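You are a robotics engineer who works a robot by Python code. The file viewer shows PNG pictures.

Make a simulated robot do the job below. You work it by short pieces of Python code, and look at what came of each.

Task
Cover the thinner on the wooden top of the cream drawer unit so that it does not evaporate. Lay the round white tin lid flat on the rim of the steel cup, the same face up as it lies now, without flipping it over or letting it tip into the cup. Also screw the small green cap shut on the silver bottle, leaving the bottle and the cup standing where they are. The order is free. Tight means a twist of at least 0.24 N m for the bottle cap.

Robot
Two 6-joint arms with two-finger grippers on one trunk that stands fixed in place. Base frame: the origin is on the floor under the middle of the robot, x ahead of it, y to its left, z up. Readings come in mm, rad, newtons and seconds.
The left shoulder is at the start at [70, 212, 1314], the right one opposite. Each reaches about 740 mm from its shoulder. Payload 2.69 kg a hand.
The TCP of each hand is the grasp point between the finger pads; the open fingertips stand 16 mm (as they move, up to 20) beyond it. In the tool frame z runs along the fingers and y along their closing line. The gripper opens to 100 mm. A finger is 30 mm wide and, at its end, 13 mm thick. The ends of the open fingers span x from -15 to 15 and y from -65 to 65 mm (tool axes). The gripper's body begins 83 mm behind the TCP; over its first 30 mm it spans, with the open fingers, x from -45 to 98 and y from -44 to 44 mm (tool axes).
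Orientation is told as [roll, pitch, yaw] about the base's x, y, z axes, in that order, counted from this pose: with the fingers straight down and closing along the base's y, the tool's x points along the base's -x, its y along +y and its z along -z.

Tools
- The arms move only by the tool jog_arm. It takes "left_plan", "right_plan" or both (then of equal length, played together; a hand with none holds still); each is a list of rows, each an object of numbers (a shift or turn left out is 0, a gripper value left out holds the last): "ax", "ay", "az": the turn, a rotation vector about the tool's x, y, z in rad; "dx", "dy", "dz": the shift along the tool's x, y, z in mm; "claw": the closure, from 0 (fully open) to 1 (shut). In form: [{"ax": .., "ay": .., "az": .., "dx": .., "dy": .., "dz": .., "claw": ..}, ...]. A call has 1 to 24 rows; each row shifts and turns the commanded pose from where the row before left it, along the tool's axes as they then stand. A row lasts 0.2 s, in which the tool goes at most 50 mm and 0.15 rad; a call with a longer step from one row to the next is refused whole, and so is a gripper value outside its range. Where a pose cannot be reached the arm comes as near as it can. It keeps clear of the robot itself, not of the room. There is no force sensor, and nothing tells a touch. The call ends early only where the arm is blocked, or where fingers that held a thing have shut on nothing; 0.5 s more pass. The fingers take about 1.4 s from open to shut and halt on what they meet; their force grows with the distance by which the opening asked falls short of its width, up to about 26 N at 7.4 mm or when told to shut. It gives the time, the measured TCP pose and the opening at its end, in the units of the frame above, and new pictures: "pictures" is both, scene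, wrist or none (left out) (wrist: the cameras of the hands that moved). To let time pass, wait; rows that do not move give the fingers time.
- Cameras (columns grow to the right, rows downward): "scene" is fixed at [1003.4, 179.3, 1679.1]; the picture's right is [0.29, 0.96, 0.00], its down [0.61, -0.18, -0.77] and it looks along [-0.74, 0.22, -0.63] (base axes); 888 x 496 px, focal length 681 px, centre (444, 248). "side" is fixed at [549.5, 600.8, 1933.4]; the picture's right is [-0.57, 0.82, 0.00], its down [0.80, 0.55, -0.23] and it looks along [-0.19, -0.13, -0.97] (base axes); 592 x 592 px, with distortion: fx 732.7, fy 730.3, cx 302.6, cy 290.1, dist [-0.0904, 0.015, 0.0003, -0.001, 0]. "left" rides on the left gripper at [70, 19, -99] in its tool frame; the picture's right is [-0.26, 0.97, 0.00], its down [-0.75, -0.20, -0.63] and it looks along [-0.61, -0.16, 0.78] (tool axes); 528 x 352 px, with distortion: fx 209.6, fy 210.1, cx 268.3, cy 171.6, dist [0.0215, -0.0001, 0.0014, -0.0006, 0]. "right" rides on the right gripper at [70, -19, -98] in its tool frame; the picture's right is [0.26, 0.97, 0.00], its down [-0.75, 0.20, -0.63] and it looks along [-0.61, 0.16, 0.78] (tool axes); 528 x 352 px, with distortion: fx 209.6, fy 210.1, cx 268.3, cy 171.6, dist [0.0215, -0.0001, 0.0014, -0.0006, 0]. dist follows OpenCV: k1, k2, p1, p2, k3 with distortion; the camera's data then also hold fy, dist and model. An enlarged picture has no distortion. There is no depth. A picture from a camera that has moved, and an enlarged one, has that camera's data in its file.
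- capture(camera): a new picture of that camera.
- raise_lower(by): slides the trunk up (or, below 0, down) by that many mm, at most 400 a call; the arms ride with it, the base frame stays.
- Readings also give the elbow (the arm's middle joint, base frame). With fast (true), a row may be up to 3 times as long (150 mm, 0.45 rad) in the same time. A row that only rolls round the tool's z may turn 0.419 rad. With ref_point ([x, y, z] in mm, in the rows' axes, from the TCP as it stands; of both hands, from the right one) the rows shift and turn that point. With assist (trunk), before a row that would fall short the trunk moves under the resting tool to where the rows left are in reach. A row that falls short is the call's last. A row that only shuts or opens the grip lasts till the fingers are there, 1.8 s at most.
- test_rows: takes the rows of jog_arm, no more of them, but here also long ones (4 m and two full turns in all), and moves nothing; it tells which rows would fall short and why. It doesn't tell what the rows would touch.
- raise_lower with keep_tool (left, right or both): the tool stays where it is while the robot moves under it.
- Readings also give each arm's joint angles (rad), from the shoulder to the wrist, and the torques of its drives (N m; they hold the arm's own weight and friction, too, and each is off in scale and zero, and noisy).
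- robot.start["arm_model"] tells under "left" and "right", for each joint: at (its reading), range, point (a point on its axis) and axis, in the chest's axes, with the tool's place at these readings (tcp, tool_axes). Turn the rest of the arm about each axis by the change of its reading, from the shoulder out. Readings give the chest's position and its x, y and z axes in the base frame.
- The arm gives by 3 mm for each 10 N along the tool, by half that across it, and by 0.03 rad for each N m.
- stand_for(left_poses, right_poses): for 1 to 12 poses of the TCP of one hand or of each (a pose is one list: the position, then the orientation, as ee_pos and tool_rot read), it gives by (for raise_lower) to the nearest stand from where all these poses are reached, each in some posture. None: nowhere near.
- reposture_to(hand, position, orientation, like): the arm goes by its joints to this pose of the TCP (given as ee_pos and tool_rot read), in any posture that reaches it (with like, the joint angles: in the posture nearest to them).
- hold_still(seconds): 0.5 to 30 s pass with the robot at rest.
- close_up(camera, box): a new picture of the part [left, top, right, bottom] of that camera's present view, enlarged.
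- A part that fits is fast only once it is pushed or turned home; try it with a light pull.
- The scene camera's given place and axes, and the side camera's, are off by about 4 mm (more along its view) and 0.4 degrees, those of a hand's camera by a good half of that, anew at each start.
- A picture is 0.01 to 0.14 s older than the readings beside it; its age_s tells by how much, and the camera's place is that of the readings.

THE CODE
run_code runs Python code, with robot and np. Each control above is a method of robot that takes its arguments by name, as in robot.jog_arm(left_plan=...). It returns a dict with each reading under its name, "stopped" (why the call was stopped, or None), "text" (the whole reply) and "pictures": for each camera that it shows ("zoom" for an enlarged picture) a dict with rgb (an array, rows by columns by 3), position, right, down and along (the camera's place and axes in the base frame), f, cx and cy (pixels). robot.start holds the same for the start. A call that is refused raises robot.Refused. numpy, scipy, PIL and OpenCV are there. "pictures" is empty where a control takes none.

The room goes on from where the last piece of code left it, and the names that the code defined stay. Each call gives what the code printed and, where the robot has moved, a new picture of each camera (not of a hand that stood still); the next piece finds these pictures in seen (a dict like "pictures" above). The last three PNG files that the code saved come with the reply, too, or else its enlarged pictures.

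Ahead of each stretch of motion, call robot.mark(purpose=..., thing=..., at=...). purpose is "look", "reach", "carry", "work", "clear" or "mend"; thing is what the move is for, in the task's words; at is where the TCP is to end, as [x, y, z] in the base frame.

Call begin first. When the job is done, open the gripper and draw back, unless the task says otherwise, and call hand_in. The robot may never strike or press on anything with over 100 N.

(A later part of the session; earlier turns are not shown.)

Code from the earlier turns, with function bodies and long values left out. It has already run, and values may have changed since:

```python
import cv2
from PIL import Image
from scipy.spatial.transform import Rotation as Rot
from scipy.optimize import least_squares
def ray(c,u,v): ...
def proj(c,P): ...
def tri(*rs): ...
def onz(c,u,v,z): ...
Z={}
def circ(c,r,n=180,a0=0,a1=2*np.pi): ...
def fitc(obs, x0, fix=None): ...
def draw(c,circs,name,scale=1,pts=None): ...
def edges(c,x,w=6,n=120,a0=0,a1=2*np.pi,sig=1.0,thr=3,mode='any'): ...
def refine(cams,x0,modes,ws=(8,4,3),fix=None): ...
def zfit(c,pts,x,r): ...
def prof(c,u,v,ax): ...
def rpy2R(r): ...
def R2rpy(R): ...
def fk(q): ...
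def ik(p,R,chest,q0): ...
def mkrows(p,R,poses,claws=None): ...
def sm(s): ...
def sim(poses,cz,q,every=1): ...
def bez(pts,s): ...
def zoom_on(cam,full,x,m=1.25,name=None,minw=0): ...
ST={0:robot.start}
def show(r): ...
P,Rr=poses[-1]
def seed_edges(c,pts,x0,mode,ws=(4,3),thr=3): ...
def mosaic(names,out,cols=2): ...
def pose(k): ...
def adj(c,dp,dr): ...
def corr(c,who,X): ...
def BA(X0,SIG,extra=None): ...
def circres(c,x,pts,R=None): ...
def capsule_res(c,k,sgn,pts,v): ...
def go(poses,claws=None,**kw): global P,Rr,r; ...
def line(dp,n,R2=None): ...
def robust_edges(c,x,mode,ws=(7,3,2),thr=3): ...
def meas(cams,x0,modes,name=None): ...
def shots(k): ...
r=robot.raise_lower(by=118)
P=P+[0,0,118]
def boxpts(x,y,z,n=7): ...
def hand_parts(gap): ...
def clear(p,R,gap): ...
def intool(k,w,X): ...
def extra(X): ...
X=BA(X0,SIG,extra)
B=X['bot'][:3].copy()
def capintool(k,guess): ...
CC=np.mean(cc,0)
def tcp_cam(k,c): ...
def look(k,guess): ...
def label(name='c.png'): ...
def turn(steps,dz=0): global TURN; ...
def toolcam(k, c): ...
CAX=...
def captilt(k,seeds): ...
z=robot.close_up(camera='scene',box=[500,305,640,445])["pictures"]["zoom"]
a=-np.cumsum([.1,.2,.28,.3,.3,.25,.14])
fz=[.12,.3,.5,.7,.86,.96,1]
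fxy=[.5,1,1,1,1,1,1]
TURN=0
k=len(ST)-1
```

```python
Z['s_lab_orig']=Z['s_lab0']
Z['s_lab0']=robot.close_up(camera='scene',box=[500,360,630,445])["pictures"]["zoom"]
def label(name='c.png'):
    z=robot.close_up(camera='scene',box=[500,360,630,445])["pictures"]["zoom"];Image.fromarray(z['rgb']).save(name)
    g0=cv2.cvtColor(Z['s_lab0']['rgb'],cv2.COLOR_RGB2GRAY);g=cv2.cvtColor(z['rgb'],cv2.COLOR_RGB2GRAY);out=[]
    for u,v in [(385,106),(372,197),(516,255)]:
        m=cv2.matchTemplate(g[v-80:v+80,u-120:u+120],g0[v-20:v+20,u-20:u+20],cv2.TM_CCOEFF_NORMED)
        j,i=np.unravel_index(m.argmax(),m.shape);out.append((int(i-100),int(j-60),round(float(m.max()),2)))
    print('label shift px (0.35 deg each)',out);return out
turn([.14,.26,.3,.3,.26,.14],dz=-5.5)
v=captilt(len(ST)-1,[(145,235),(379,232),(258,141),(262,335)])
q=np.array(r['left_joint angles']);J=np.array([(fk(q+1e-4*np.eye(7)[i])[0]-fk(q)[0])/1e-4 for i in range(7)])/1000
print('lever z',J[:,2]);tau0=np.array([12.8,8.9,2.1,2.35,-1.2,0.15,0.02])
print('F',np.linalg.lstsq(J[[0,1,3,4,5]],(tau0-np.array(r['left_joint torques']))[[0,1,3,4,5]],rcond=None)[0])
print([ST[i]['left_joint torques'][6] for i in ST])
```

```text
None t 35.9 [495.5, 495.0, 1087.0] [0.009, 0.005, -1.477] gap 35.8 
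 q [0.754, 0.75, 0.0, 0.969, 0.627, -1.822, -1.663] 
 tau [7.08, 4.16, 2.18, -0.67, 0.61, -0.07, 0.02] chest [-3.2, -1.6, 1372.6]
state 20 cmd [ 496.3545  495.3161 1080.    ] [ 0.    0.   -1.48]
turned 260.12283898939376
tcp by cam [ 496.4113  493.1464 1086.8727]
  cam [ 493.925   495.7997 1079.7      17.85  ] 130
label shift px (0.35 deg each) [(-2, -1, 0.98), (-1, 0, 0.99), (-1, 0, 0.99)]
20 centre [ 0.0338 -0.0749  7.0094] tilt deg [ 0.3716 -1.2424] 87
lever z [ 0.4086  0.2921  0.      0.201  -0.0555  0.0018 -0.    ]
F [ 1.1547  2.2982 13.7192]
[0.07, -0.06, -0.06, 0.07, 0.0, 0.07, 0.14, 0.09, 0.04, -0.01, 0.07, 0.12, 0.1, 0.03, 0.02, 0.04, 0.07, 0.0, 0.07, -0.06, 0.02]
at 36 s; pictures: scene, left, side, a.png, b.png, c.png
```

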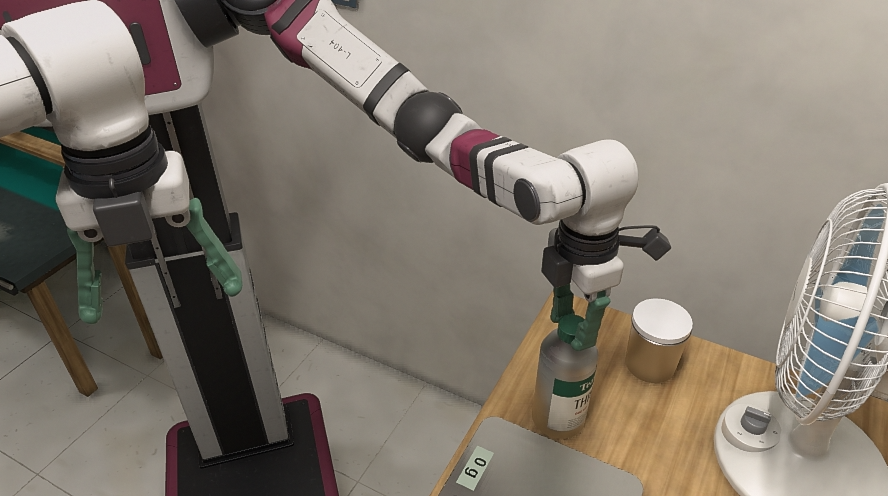

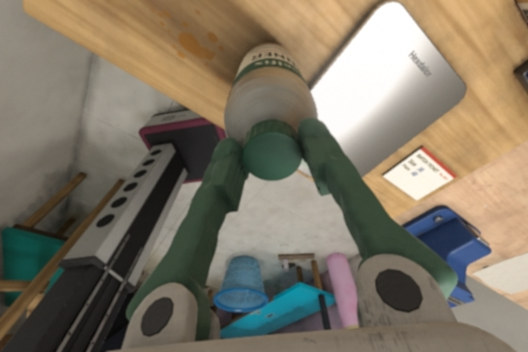

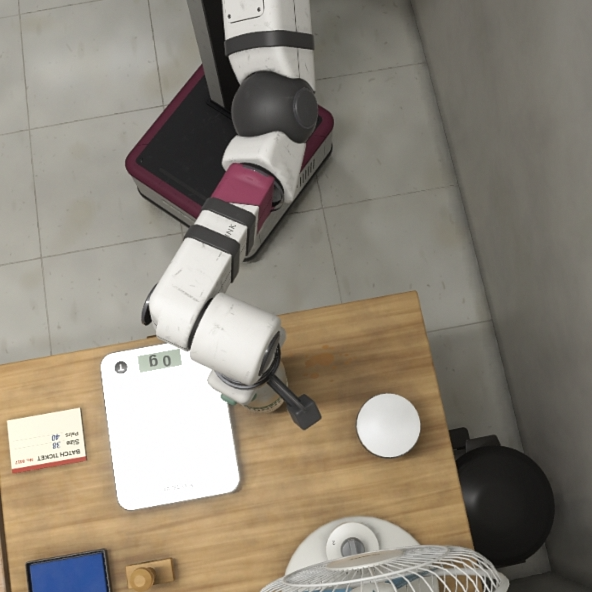

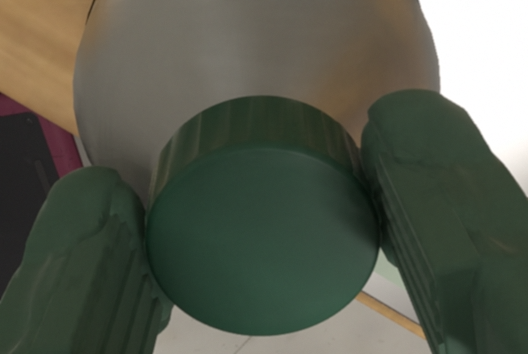

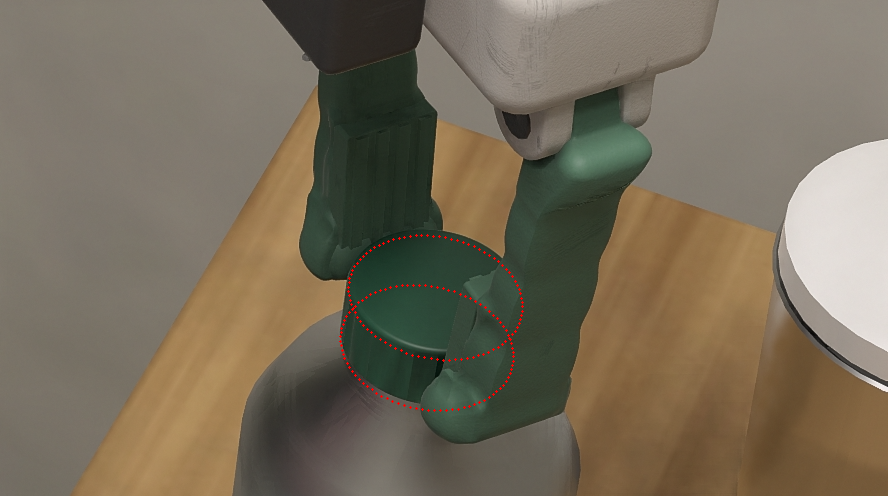

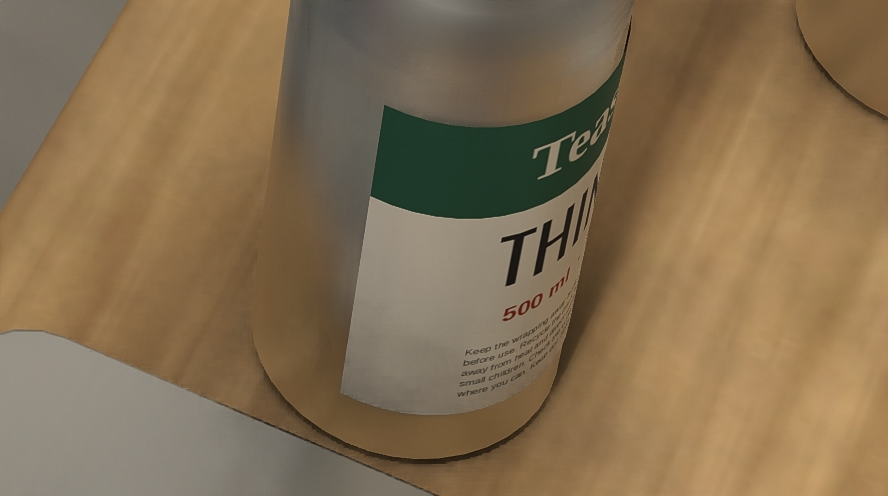

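```python
def force():
    return np.linalg.lstsq(J[[0,1,3,4,5]],(tau0-np.array(r['left_joint torques']))[[0,1,3,4,5]],rcond=None)[0]
for i,dz in enumerate([-3,-0.6,-0.2,-0.2]):
    o=turn([.16,.16],dz=dz);print('F',force())
    if r['stopped'] or o[2][0]<-8 or r['left_joint torques'][6]<-0.16: break
v=captilt(len(ST)-1,[(145,235),(379,232),(258,141),(262,335)])
```

```text
None t 36.6 [495.5, 495.0, 1086.7] [0.008, 0.009, -1.794] gap 35.8 
 q [0.759, 0.747, 0.0, 0.958, 0.621, -1.817, -1.984] 
 tau [5.06, 3.33, 2.15, -0.87, 1.36, -0.07, -0.06] chest [-4.2, -1.0, 1372.6]
state 21 cmd [ 496.3545  495.3161 1077.    ] [ 0.   0.  -1.8]
turned 278.4574884335801
tcp by cam [ 496.9997  493.6565 1087.5095]
  cam [ 494.0103  495.8639 1079.4      17.85  ] 88
label shift px (0.35 deg each) [(-1, 0, 0.99), (-1, 0, 0.99), (-1, 0, 1.0)]
F [ 1.632   2.3892 17.334 ]
None t 37.3 [495.5, 495.0, 1086.5] [0.004, 0.014, -2.113] gap 35.8 
 q [0.752, 0.749, 0.0, 0.97, 0.625, -1.819, -2.3] 
 tau [4.49, 3.1, 2.33, -0.89, 1.02, -0.15, 0.02] chest [-3.9, -0.9, 1372.5]
state 22 cmd [ 496.3545  495.3161 1076.4   ] [ 0.    0.   -2.12]
turned 296.7921378777665
tcp by cam [ 496.8785  493.6234 1086.4316]
  cam [ 494.3397  495.9315 1079.2      17.85  ] 101
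label shift px (0.35 deg each) [(-1, 0, 0.98), (-1, 0, 0.99), (-1, 0, 1.0)]
F [ 1.7744  2.0812 18.3143]
None t 38.1 [495.4, 494.4, 1087.5] [0.005, 0.018, -2.434] gap 35.8 
 q [0.745, 0.75, 0.0, 0.981, 0.63, -1.817, -2.615] 
 tau [4.58, 3.76, 2.14, -0.99, 0.78, -0.25, 0.06] chest [-3.7, -1.2, 1372.5]
state 23 cmd [ 496.3545  495.3161 1076.2   ] [ 0.    0.   -2.44]
turned 315.1267873219528
tcp by cam [ 495.4937  493.8055 1087.3369]
  cam [ 495.3298  495.3864 1080.2      17.85  ] 90
label shift px (0.35 deg each) [(-2, -1, 0.99), (-1, 0, 0.99), (-1, 0, 0.99)]
F [ 2.3862  1.3776 17.4485]
None t 38.8 [495.3, 494.4, 1087.2] [-0.002, 0.02, -2.755] gap 35.8 
 q [0.745, 0.75, 0.0, 0.977, 0.628, -1.812, -2.941] 
 tau [4.34, 2.77, 1.69, -1.34, 1.04, -0.03, -0.06] chest [-4.5, -1.5, 1372.5]
state 24 cmd [ 496.3545  495.3161 1076.    ] [ 0.    0.   -2.76]
turned 333.4614367661392
tcp by cam [ 494.8805  493.1167 1086.8256]
  cam [ 495.3098  495.6009 1079.9      17.85  ] 117
label shift px (0.35 deg each) [(-2, 0, 0.99), (-1, 0, 0.99), (-1, 0, 0.99)]
F [ 1.1818  1.8353 19.5334]
24 centre [ 0.0928 -0.1352  6.8633] tilt deg [ 0.2844 -1.8807] 104
at 39 s; pictures: scene, left, side, a.png, b.png, c.png
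```

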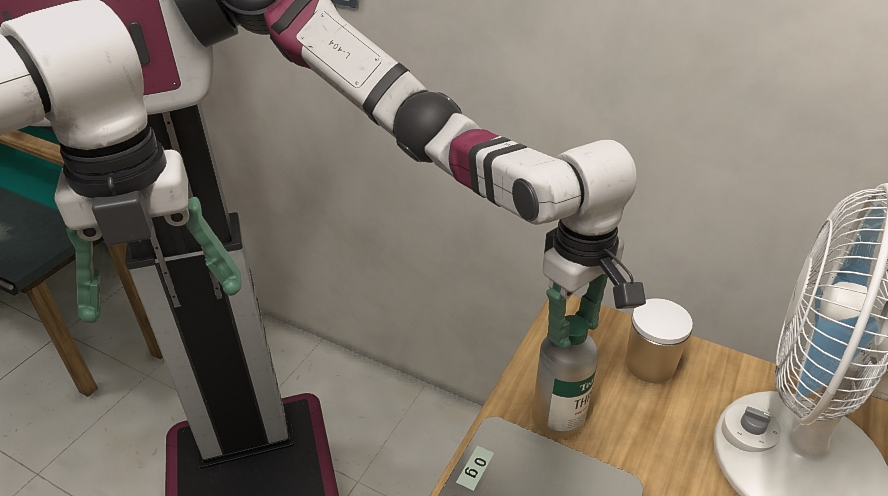

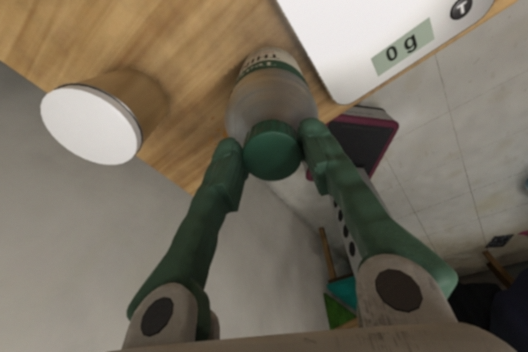

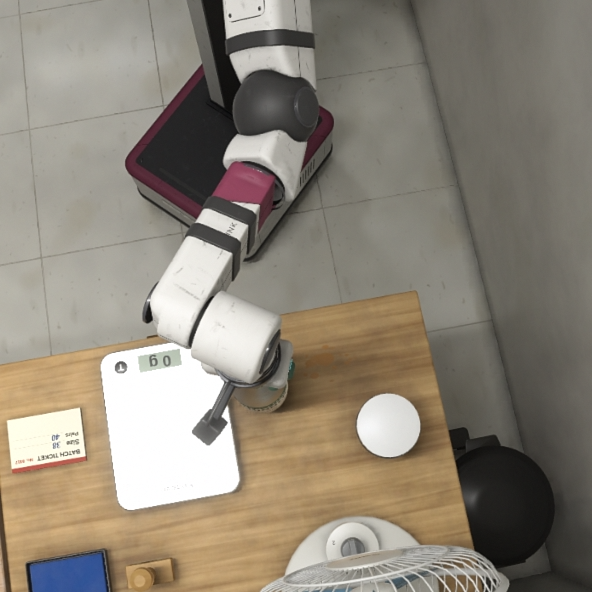

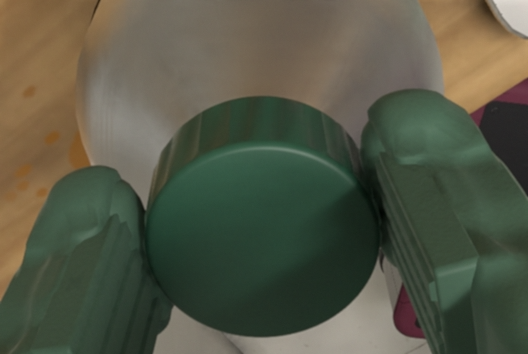

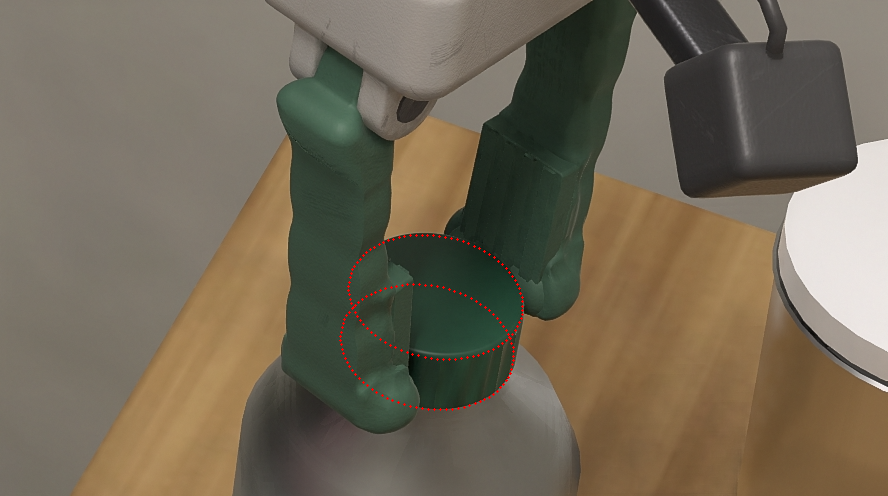

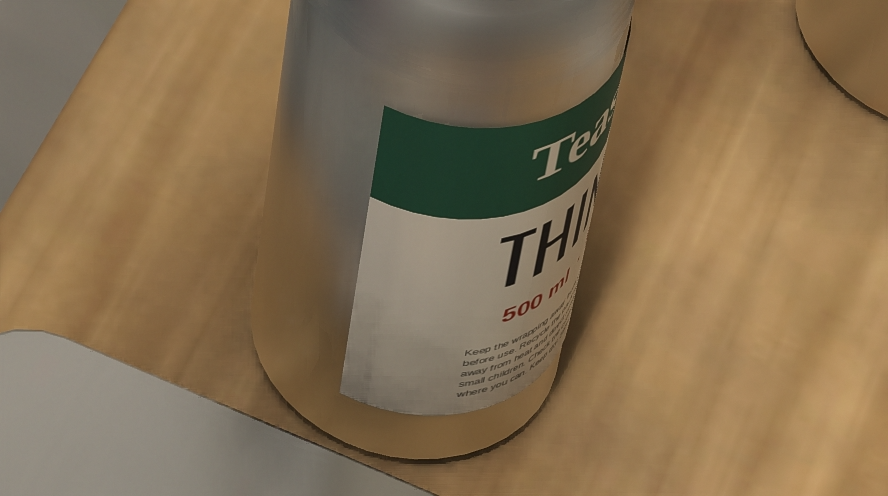

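```python
robot.mark(purpose="work",thing="small green cap",at=[496,494.7,1087])
pu=np.array([496.7,495.3,1087.0])
a=-np.cumsum([.15,.33,.4,.4,.4,.4,.36,.18])
poses=[(P+(pu-P)*.5,Rr),(pu,Rr),(pu,Rr)]+[(pu,Rr@Rot.from_rotvec([0,0,ai]).as_matrix()) for ai in a]
go(poses,[None,None,0.52]+[None]*len(a));k=len(ST)-1
look(k,np.r_[496,495.2,1080.6]);label()
v=captilt(k,[(145,235),(379,232),(258,141),(262,335)])
```

```text
None t 41.9 [496.8, 494.8, 1086.5] [0.001, 0.001, -0.14] gap 48.4 
 q [0.752, 0.749, 0.0, 0.977, 0.627, -1.836, -0.321] 
 tau [13.09, 9.62, 1.92, 2.34, -1.16, 0.07, 0.03] chest [1.1, -0.2, 1372.6]
state 25 cmd [ 496.7  495.3 1087. ] [ 0.    0.   -0.14]
tcp by cam [ 497.5093  493.6664 1086.9968]
  cam [ 495.7896  495.2593 1080.6      17.85  ] 151
label shift px (0.35 deg each) [(-2, -1, 0.98), (-2, -1, 0.98), (-1, 0, 0.99)]
25 centre [ 0.5486 -0.0307  6.2296] tilt deg [ 0.6364 -0.7567] 113
at 42 s; pictures: scene, right, left, side, a.png, b.png, c.png
```

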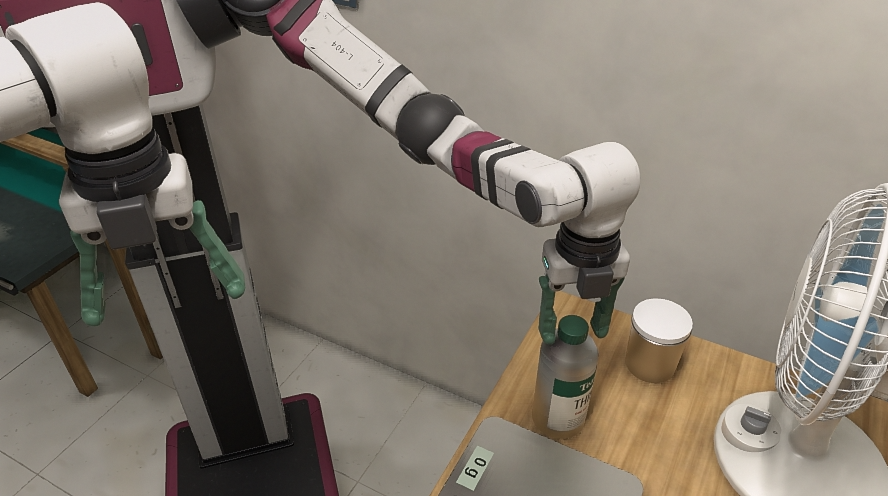

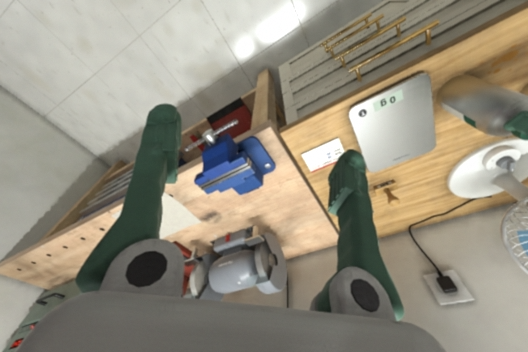

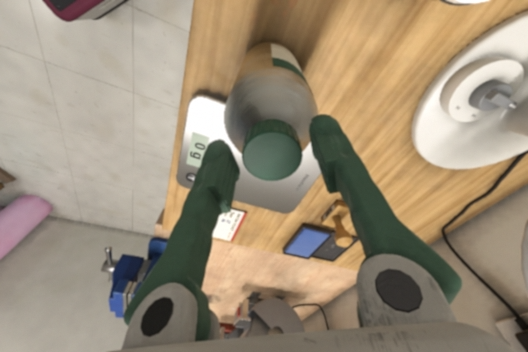

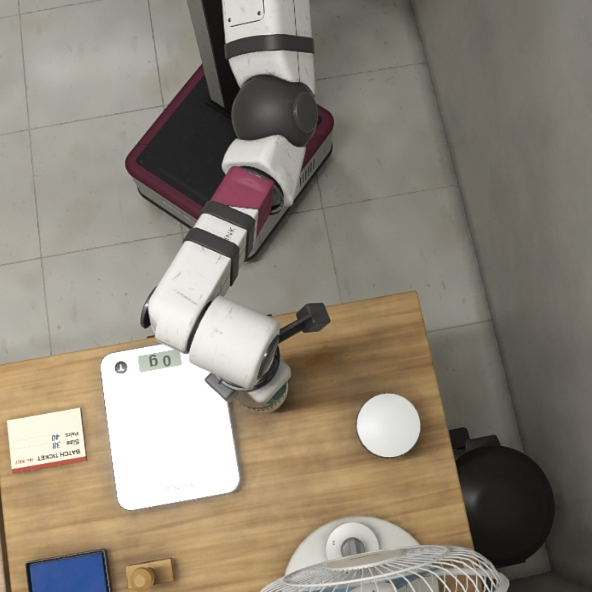

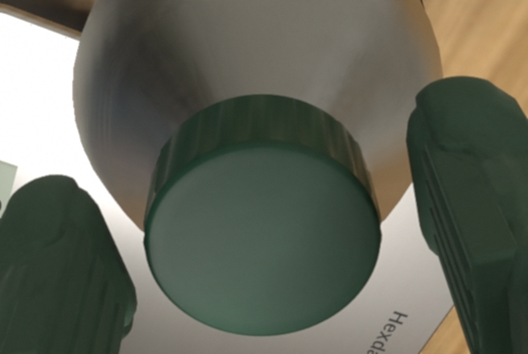

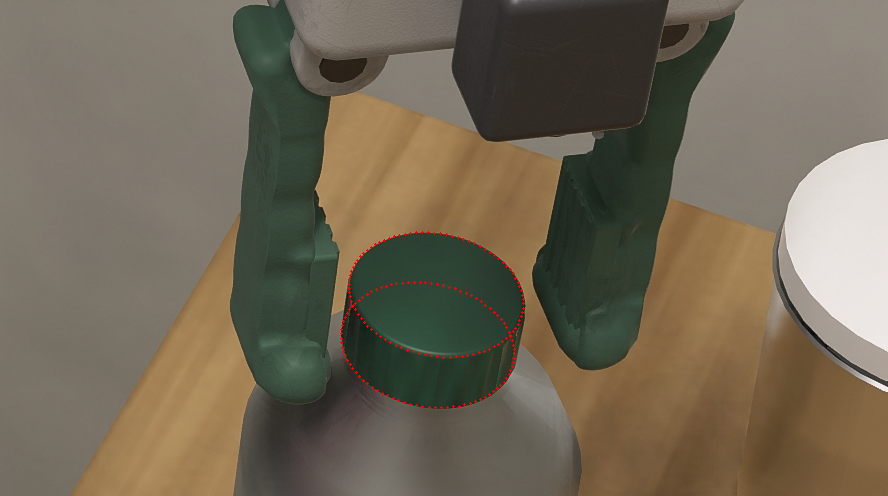

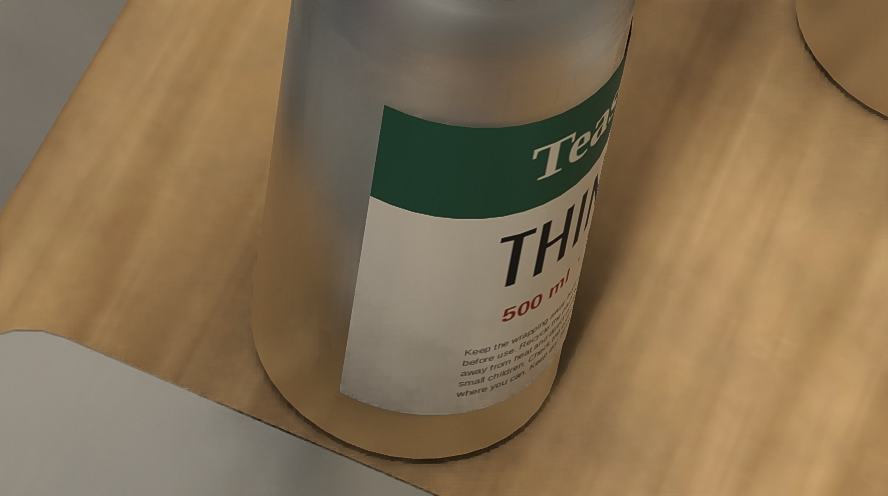

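```python
d=np.array([1.0,1.0,-11.5])
a=[0,0,0.03,0.14,0.3]
go([(P+d*f,Rr@Rot.from_rotvec([0,0,ai]).as_matrix()) for f,ai in zip([0,.35,.75,1,1],a)],[1,None,None,None,None]);TURN+=0.3
k=len(ST)-1;look(k,np.r_[496,495.2,1080.4]);o=label();print('F',force())
for i in range(4):
    if r['stopped'] or o[2][0]<-8 or r['left_joint torques'][6]<-0.16: break
    o=turn([.15,.15],dz=-0.2);print('F',force())
v=captilt(len(ST)-1,[(145,235),(379,232),(258,141),(262,335)])
```

```text
None t 43.9 [497.0, 494.5, 1086.6] [0.009, -0.004, -0.432] gap 36.1 
 q [0.768, 0.745, 0.0, 0.934, 0.618, -1.806, -0.634] 
 tau [5.9, 4.64, 2.16, -0.93, 0.37, 0.22, -0.14] chest [-2.7, -3.2, 1372.2]
state 26 cmd [ 497.7  496.3 1075.5] [ 0.    0.   -0.44]
tcp by cam [ 498.4162  493.8204 1087.4097]
  cam [ 495.9314  495.0625 1080.4      17.85  ] 158
label shift px (0.35 deg each) [(-7, -2, 0.99), (-6, -2, 0.98), (-6, 2, 0.98)]
F [ 0.2796 -0.3646 16.2257]
None t 44.6 [497.3, 494.8, 1086.3] [0.011, -0.006, -0.733] gap 36.1 
 q [0.768, 0.745, 0.0, 0.93, 0.618, -1.803, -0.935] 
 tau [5.43, 2.77, 2.36, -1.08, 0.62, 0.01, -0.25] chest [-3.0, -2.9, 1372.2]
state 27 cmd [ 497.7  496.3 1075.3] [ 0.    0.   -0.74]
turned 367.8389044739886
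tcp by cam [ 498.0996  494.1621 1086.1179]
  cam [ 495.24    496.2615 1079.       17.85  ] 159
label shift px (0.35 deg each) [(-42, -24, 0.94), (-41, -23, 0.9), (-49, 17, 0.85)]
F [ 0.4992  2.2413 18.0071]
27 centre [ 0.5662 -0.0615  6.262 ] tilt deg [ 0.8262 -0.9399] 82
at 45 s; pictures: scene, right, left, side, a.png, b.png, c.png
```

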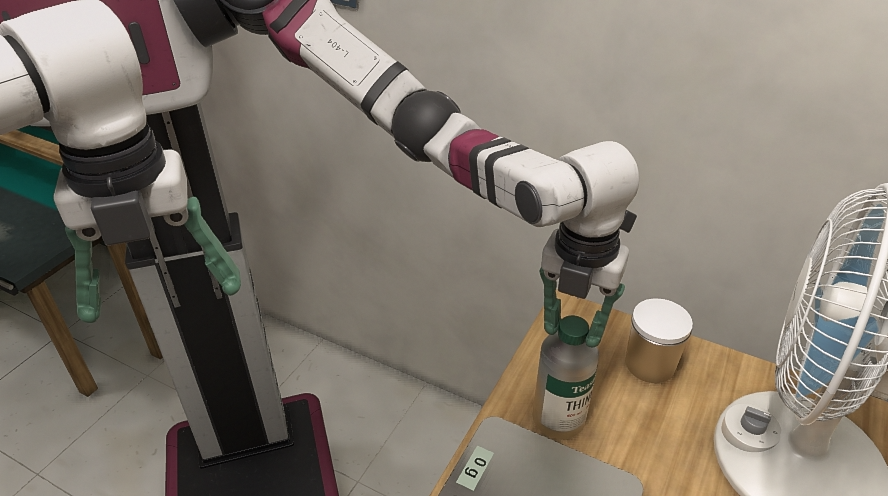

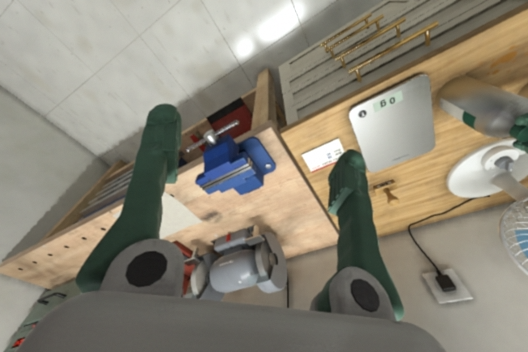

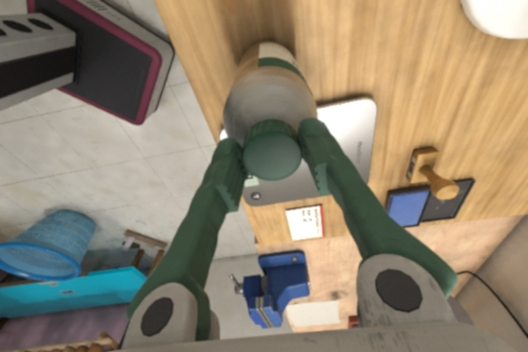

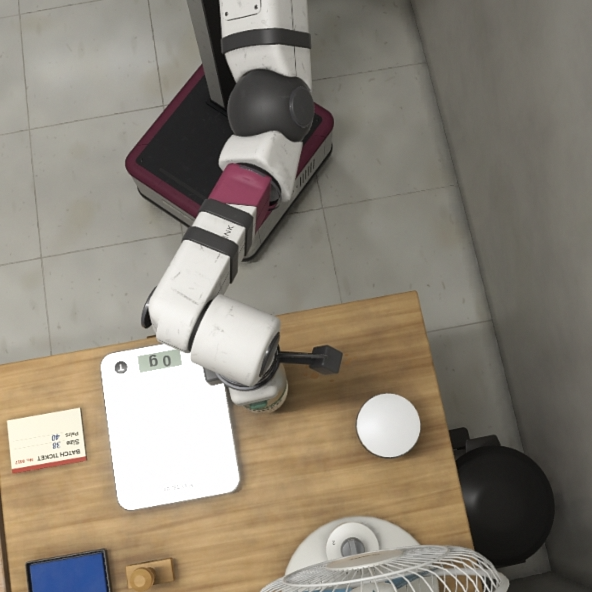

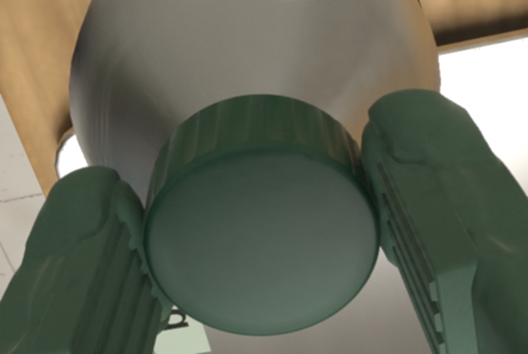

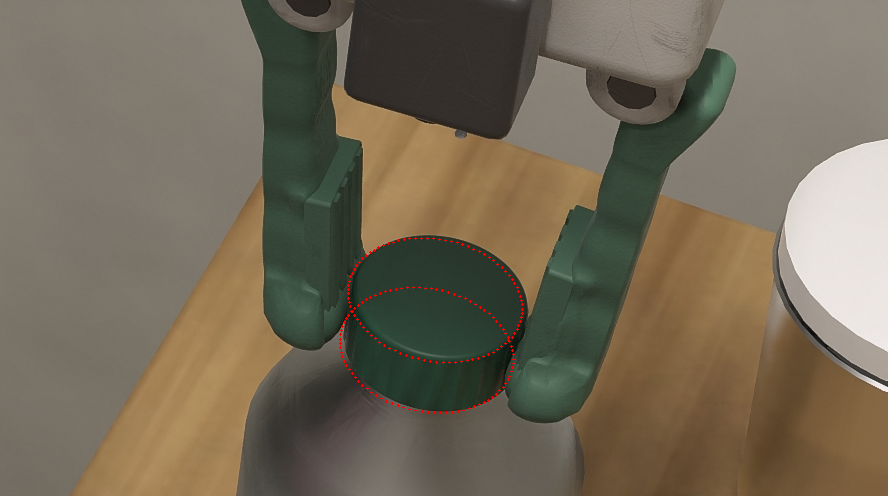

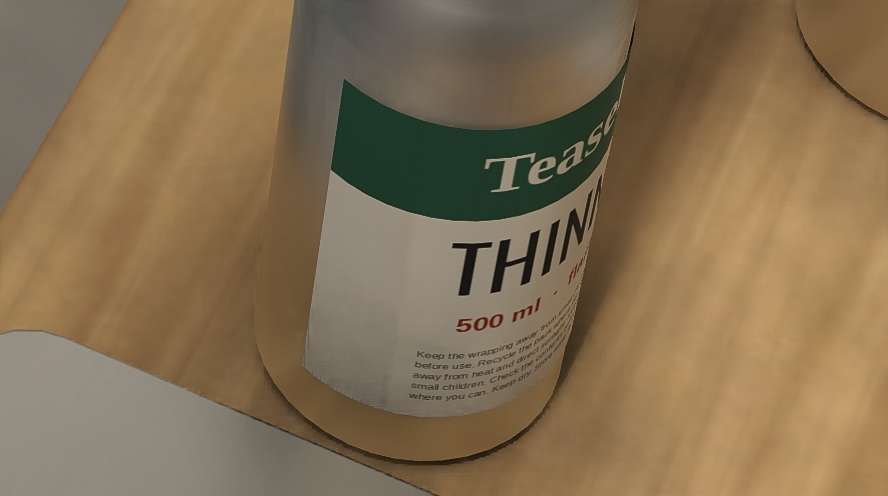

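```python
c=robot.capture(camera='scene');print(c.keys(),c['text'])
def samp(n=4):
    T=np.array([robot.hold_still(seconds=0.5)['left_joint torques'] for _ in range(n)]);print(T[:,6],T.mean(0));return T
T27=samp(4)
def bottle_angle(c,uv,ax):
    o,d=ray(c,*uv);o2=o[:2]-ax;a=d[:2]@d[:2];b=o2@d[:2];cq=o2@o2-36.3**2
    p=o+d*(-b-np.sqrt(b*b-a*cq))/a;return np.degrees(np.arctan2(p[1]-ax[1],p[0]-ax[0])),p[2]
cS=corr(Z['s_lab0'],'scene',X)
print(bottle_angle(cS,(495,255),B[:2]),bottle_angle(cS,(516,255),B[:2]+[.5,.2]),bottle_angle(cS,(467,272),B[:2]+[.9,.6]))
```

```text
dict_keys(['stopped', 'text', 'taken', 'pictures']) taken
[-0.2  -0.11 -0.14 -0.12] [ 5.71    3.63    1.86   -1.0975  0.5275  0.0825 -0.1425]
(np.float64(-4.595232273468395), np.float64(974.96197651089)) (np.float64(2.799417507266271), np.float64(973.8458471463488)) (np.float64(-15.236157675682009), np.float64(970.994378219713))
at 47 s; pictures: scene, side
```

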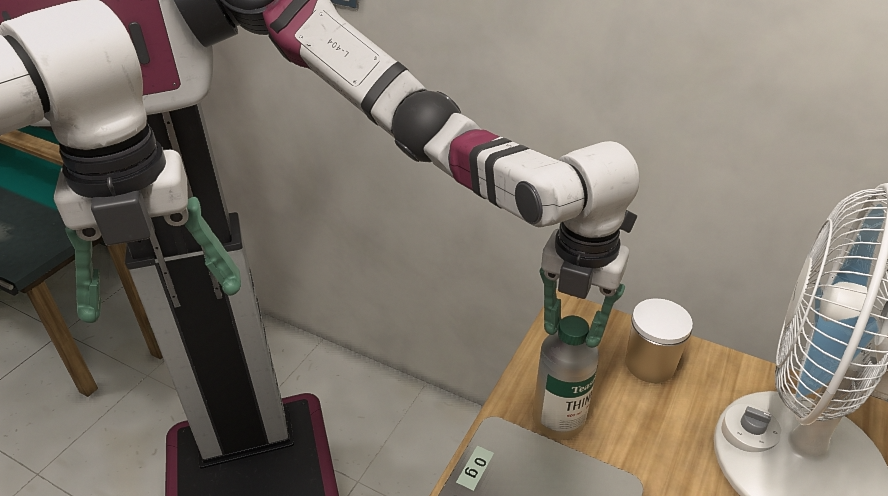

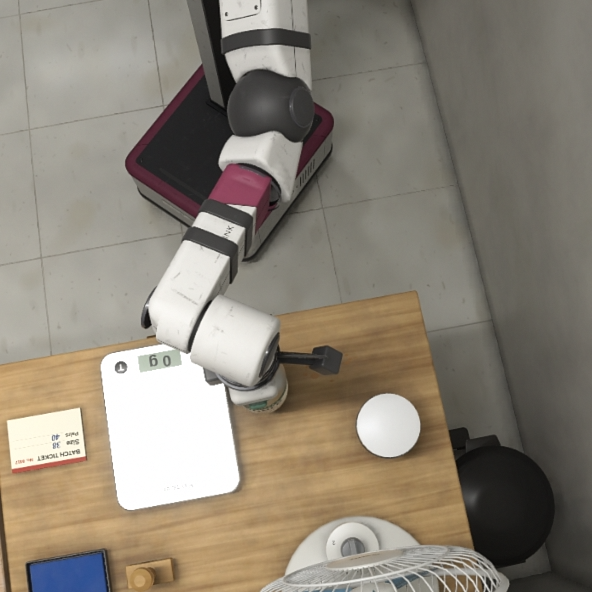

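```python
robot.mark(purpose="work",thing="small green cap",at=[497,494.7,1086])
d=np.array([0.5,0.4,-9.0]);w=np.array([-0.006,0.015,0])
go([(P+d*f,Rot.from_rotvec(w*f).as_matrix()@Rr@Rot.from_rotvec([0,0,ai]).as_matrix()) for f,ai in zip([.35,.75,1,1,1,1],[0,0,0,.04,.09,.14])]);TURN+=0.14
k=len(ST)-1;look(k,np.r_[496,495.2,1080.0]);o=label();print('F',force())
v=captilt(k,[(145,235),(379,232),(258,141),(262,335)])
T28=samp(3)
```

```text
None t 48.1 [497.4, 494.4, 1078.5] [0.002, 0.005, -0.872] gap 35.4 
 q [0.787, 0.731, 0.0, 0.869, 0.595, -1.777, -1.098] 
 tau [5.5, 3.47, 2.07, -1.14, 0.52, 0.12, -0.07] chest [-3.1, -3.2, 1372.1]
state 28 cmd [ 498.2  496.7 1066.3] [-0.0154  0.0049 -0.88  ]
tcp by cam [ 498.7348  494.6414 1078.7966]
  cam [ 496.287  495.841 1080.      17.85 ] 152
label shift px (0.35 deg each) [(-43, -24, 0.93), (-42, -24, 0.9), (-50, 18, 0.85)]
F [ 0.3125  1.0379 17.6839]
28 centre [ 31.2085   9.0532 -52.3684] tilt deg [ 64.0557 -10.2481] 10
[-0.11 -0.12 -0.09] [ 5.31    3.64    2.0367 -1.2233  0.4633  0.1667 -0.1067]
at 50 s; pictures: scene, left, side, a.png, b.png, c.png
```

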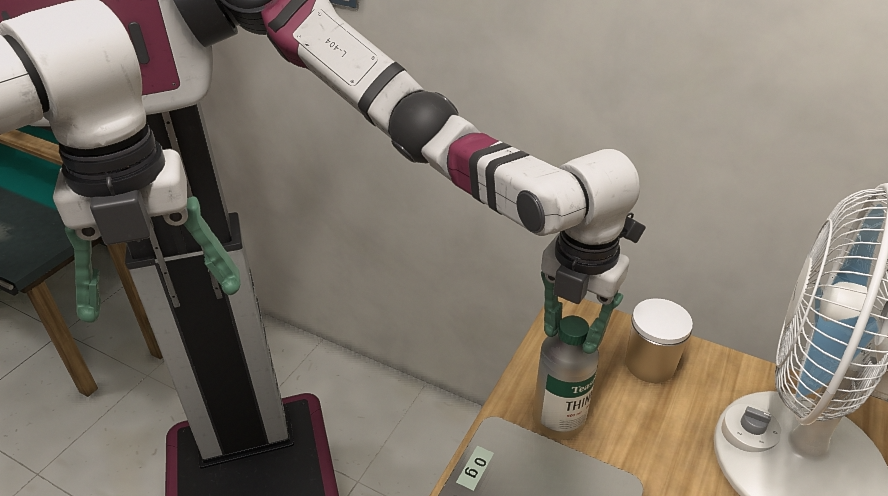

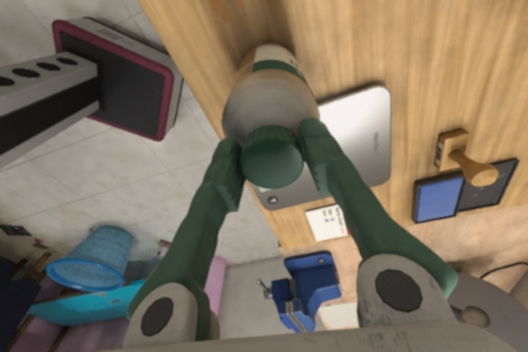

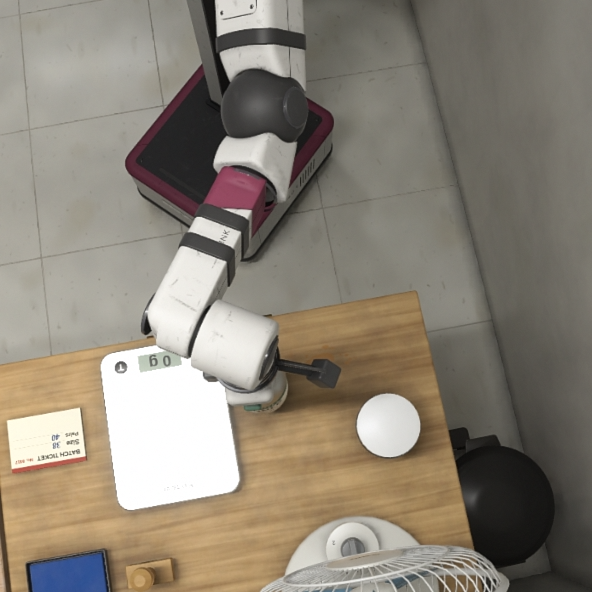

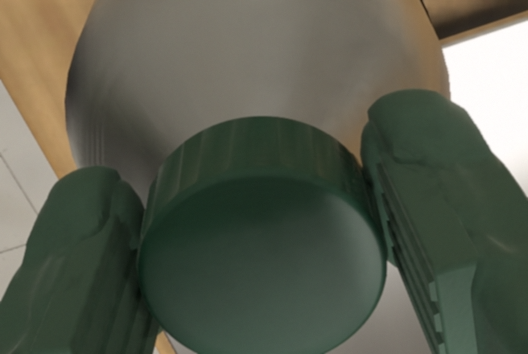

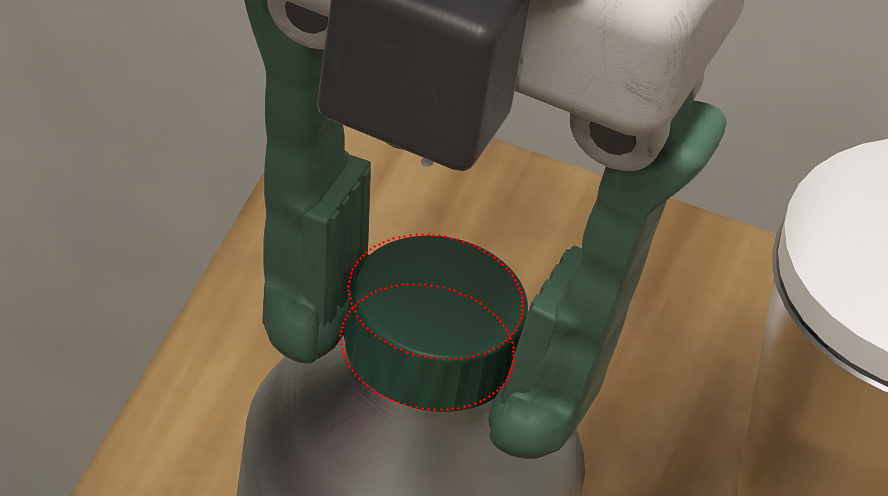

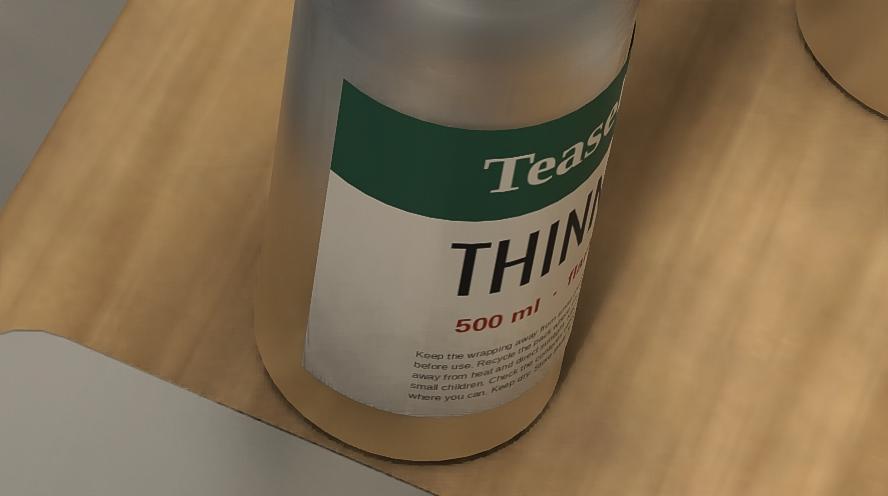

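```python
robot.mark(purpose="mend",thing="small green cap",at=[496.8,495,1099])
pu=np.array([497.0,495.7,1078.5]);Ru=rpy2R([0,0,-0.87])
poses=line(pu-P,2,Ru)+[(pu,Ru)]
fz=[.1,.3,.55,.8,.95,1,1,1,1,1]
poses+=[(pu+[0,0,24*f],rpy2R([0,0,-0.87+0.142*(i+1)])) for i,f in enumerate(fz)]
cl=[None,None,0.54]+[None]*6+[0.62,0.70,0.76,None]
print(robot.test_rows(left_plan=mkrows(P,Rr,poses,cl))['text'])
go(poses,cl);k=len(ST)-1
look(k,np.r_[496.3,495.6,1080.0]);o=label()
```

```text
every row is in reach
None t 53.0 [498.1, 494.2, 1101.8] [0.0, -0.002, 0.548] gap 24.2 
 q [0.763, 0.766, 0.0, 1.011, 0.646, -1.876, 0.386] 
 tau [11.76, 8.92, 1.86, 2.47, -1.14, 0.08, 0.07] chest [0.2, 0.9, 1371.4]
state 29 cmd [ 497.   495.7 1102.5] [0.   0.   0.55]
tcp by cam [ 498.4295  494.5358 1102.0276]
  cam [ 496.6416  495.7737 1080.       17.85  ] 93
label shift px (0.35 deg each) [(-43, -25, 0.94), (-42, -24, 0.9), (-51, 20, 0.84)]
at 53 s; pictures: scene, right, left, side, a.png, b.png, c.png
```

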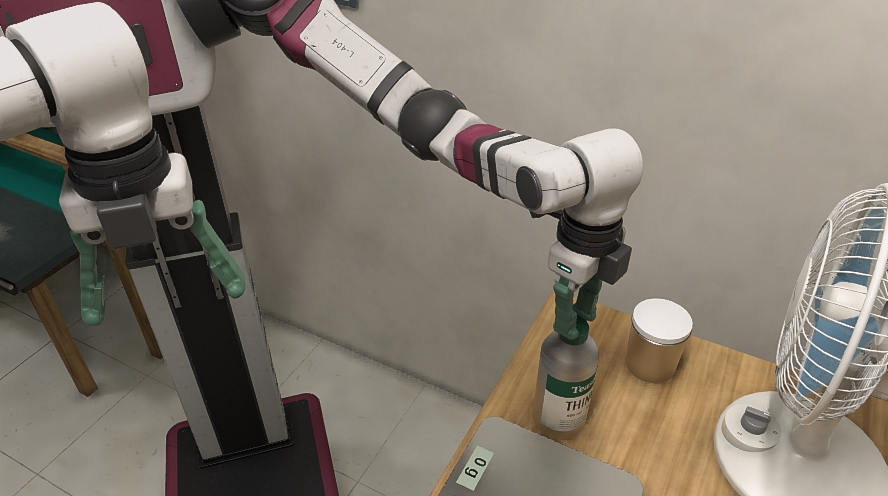

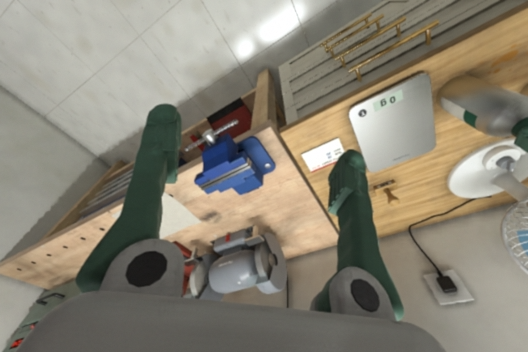

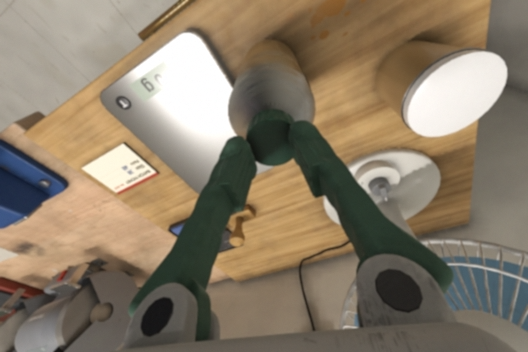

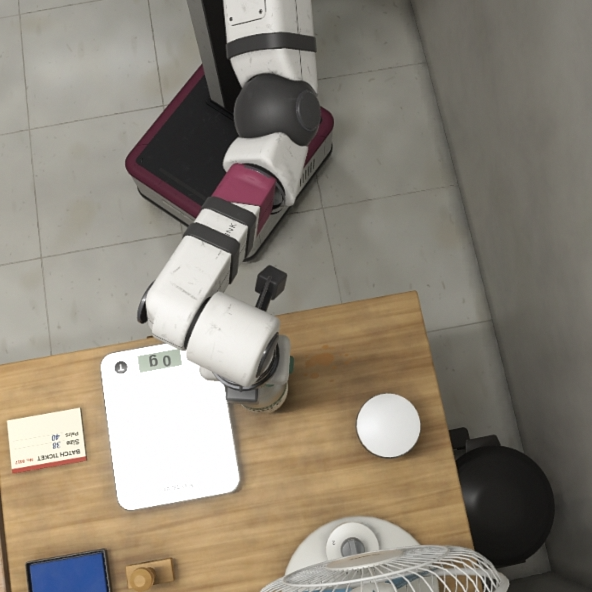

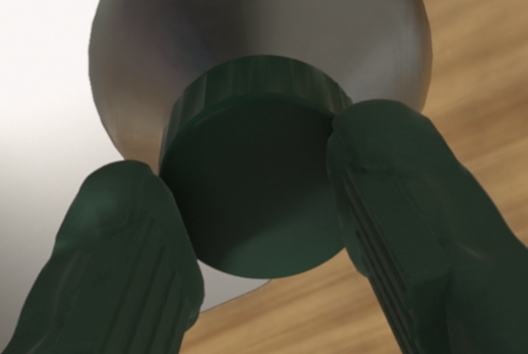

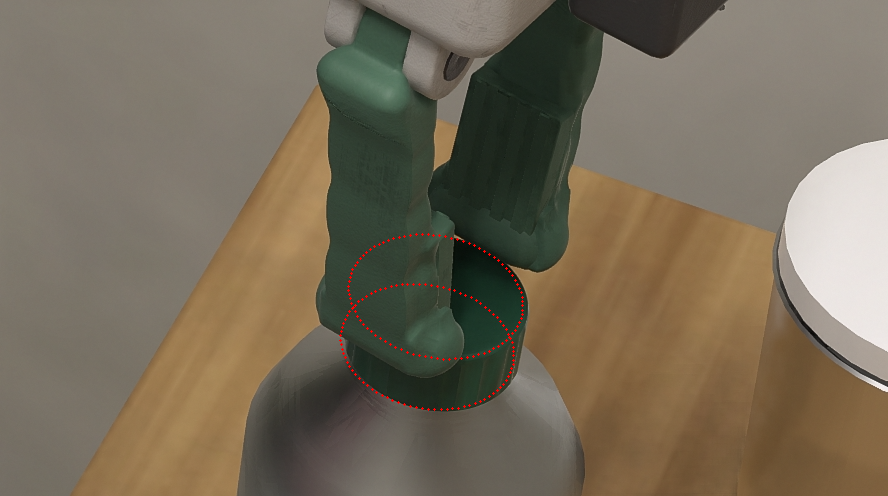

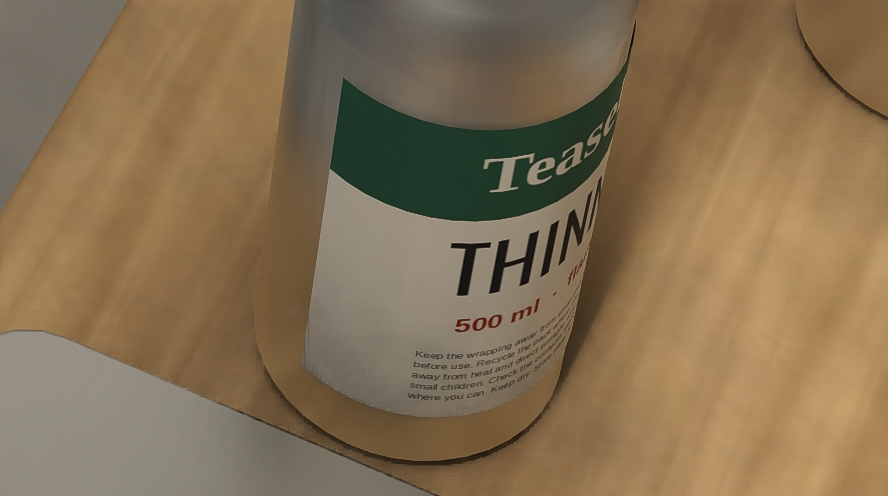

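```python
c=toolcam(29,Z['l29_n'])
e=robust_edges(c,np.r_[1,0,21.8,17.95],(1,-1,0),ws=(8,4,3),thr=0.8)
zc=21.8
vb=least_squares(lambda v:np.r_[circres(c,np.r_[v[:3],17.95],e),circres(c,np.r_[v[:2],v[2]+14.8,18.1],np.array([(262,55),(215,67),(315,67)],float))*3,(v[2]-zc)*4],[1,0,zc]).x
print('cap in tool',vb)
dxy=Rr@np.r_[vb[:2],0];print(dxy);assert np.linalg.norm(dxy)<3
dxy*=0.8
d=np.array([2.2,1.8,-21.5]);w=np.array([-0.010,0.021,0])
p0=P+dxy+[0,0,-2.5]
go([(P+dxy+[0,0,-1],Rr),(p0,Rr)]+[(p0+d*f,Rot.from_rotvec(w*f).as_matrix()@Rr) for f in [.15,.35,.55,.75,.9,1]])
k=len(ST)-1;look(k,np.r_[496.5,495.7,1080.0]);o=label();print('F',force())
```

```text
cam [ 0.3465  0.6182 21.8    17.95  ] 90
cap in tool [ 0.2656  0.5967 21.8545]
[-0.5383  0.3698  0.    ]
None t 54.8 [497.3, 496.2, 1099.5] [0.0, -0.002, 0.546] gap 24.2 
 q [0.822, 0.75, 0.0, 0.86, 0.602, -1.813, 0.314] 
 tau [-0.73, -1.25, 2.51, -4.45, 1.71, 0.21, -0.01] chest [-6.6, -7.1, 1373.1]
state 30 cmd [ 498.7694  497.7959 1078.5   ] [0.0025 0.0231 0.55  ]
tcp by cam [ 497.2722  494.7955 1098.9276]
  cam [ 496.7336  495.672  1080.       17.85  ] 90
label shift px (0.35 deg each) [(-43, -25, 0.94), (-42, -24, 0.9), (-51, 20, 0.85)]
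F [-0.0952  1.2638 33.5719]
at 55 s; pictures: scene, right, side, a.png, b.png, c.png
```

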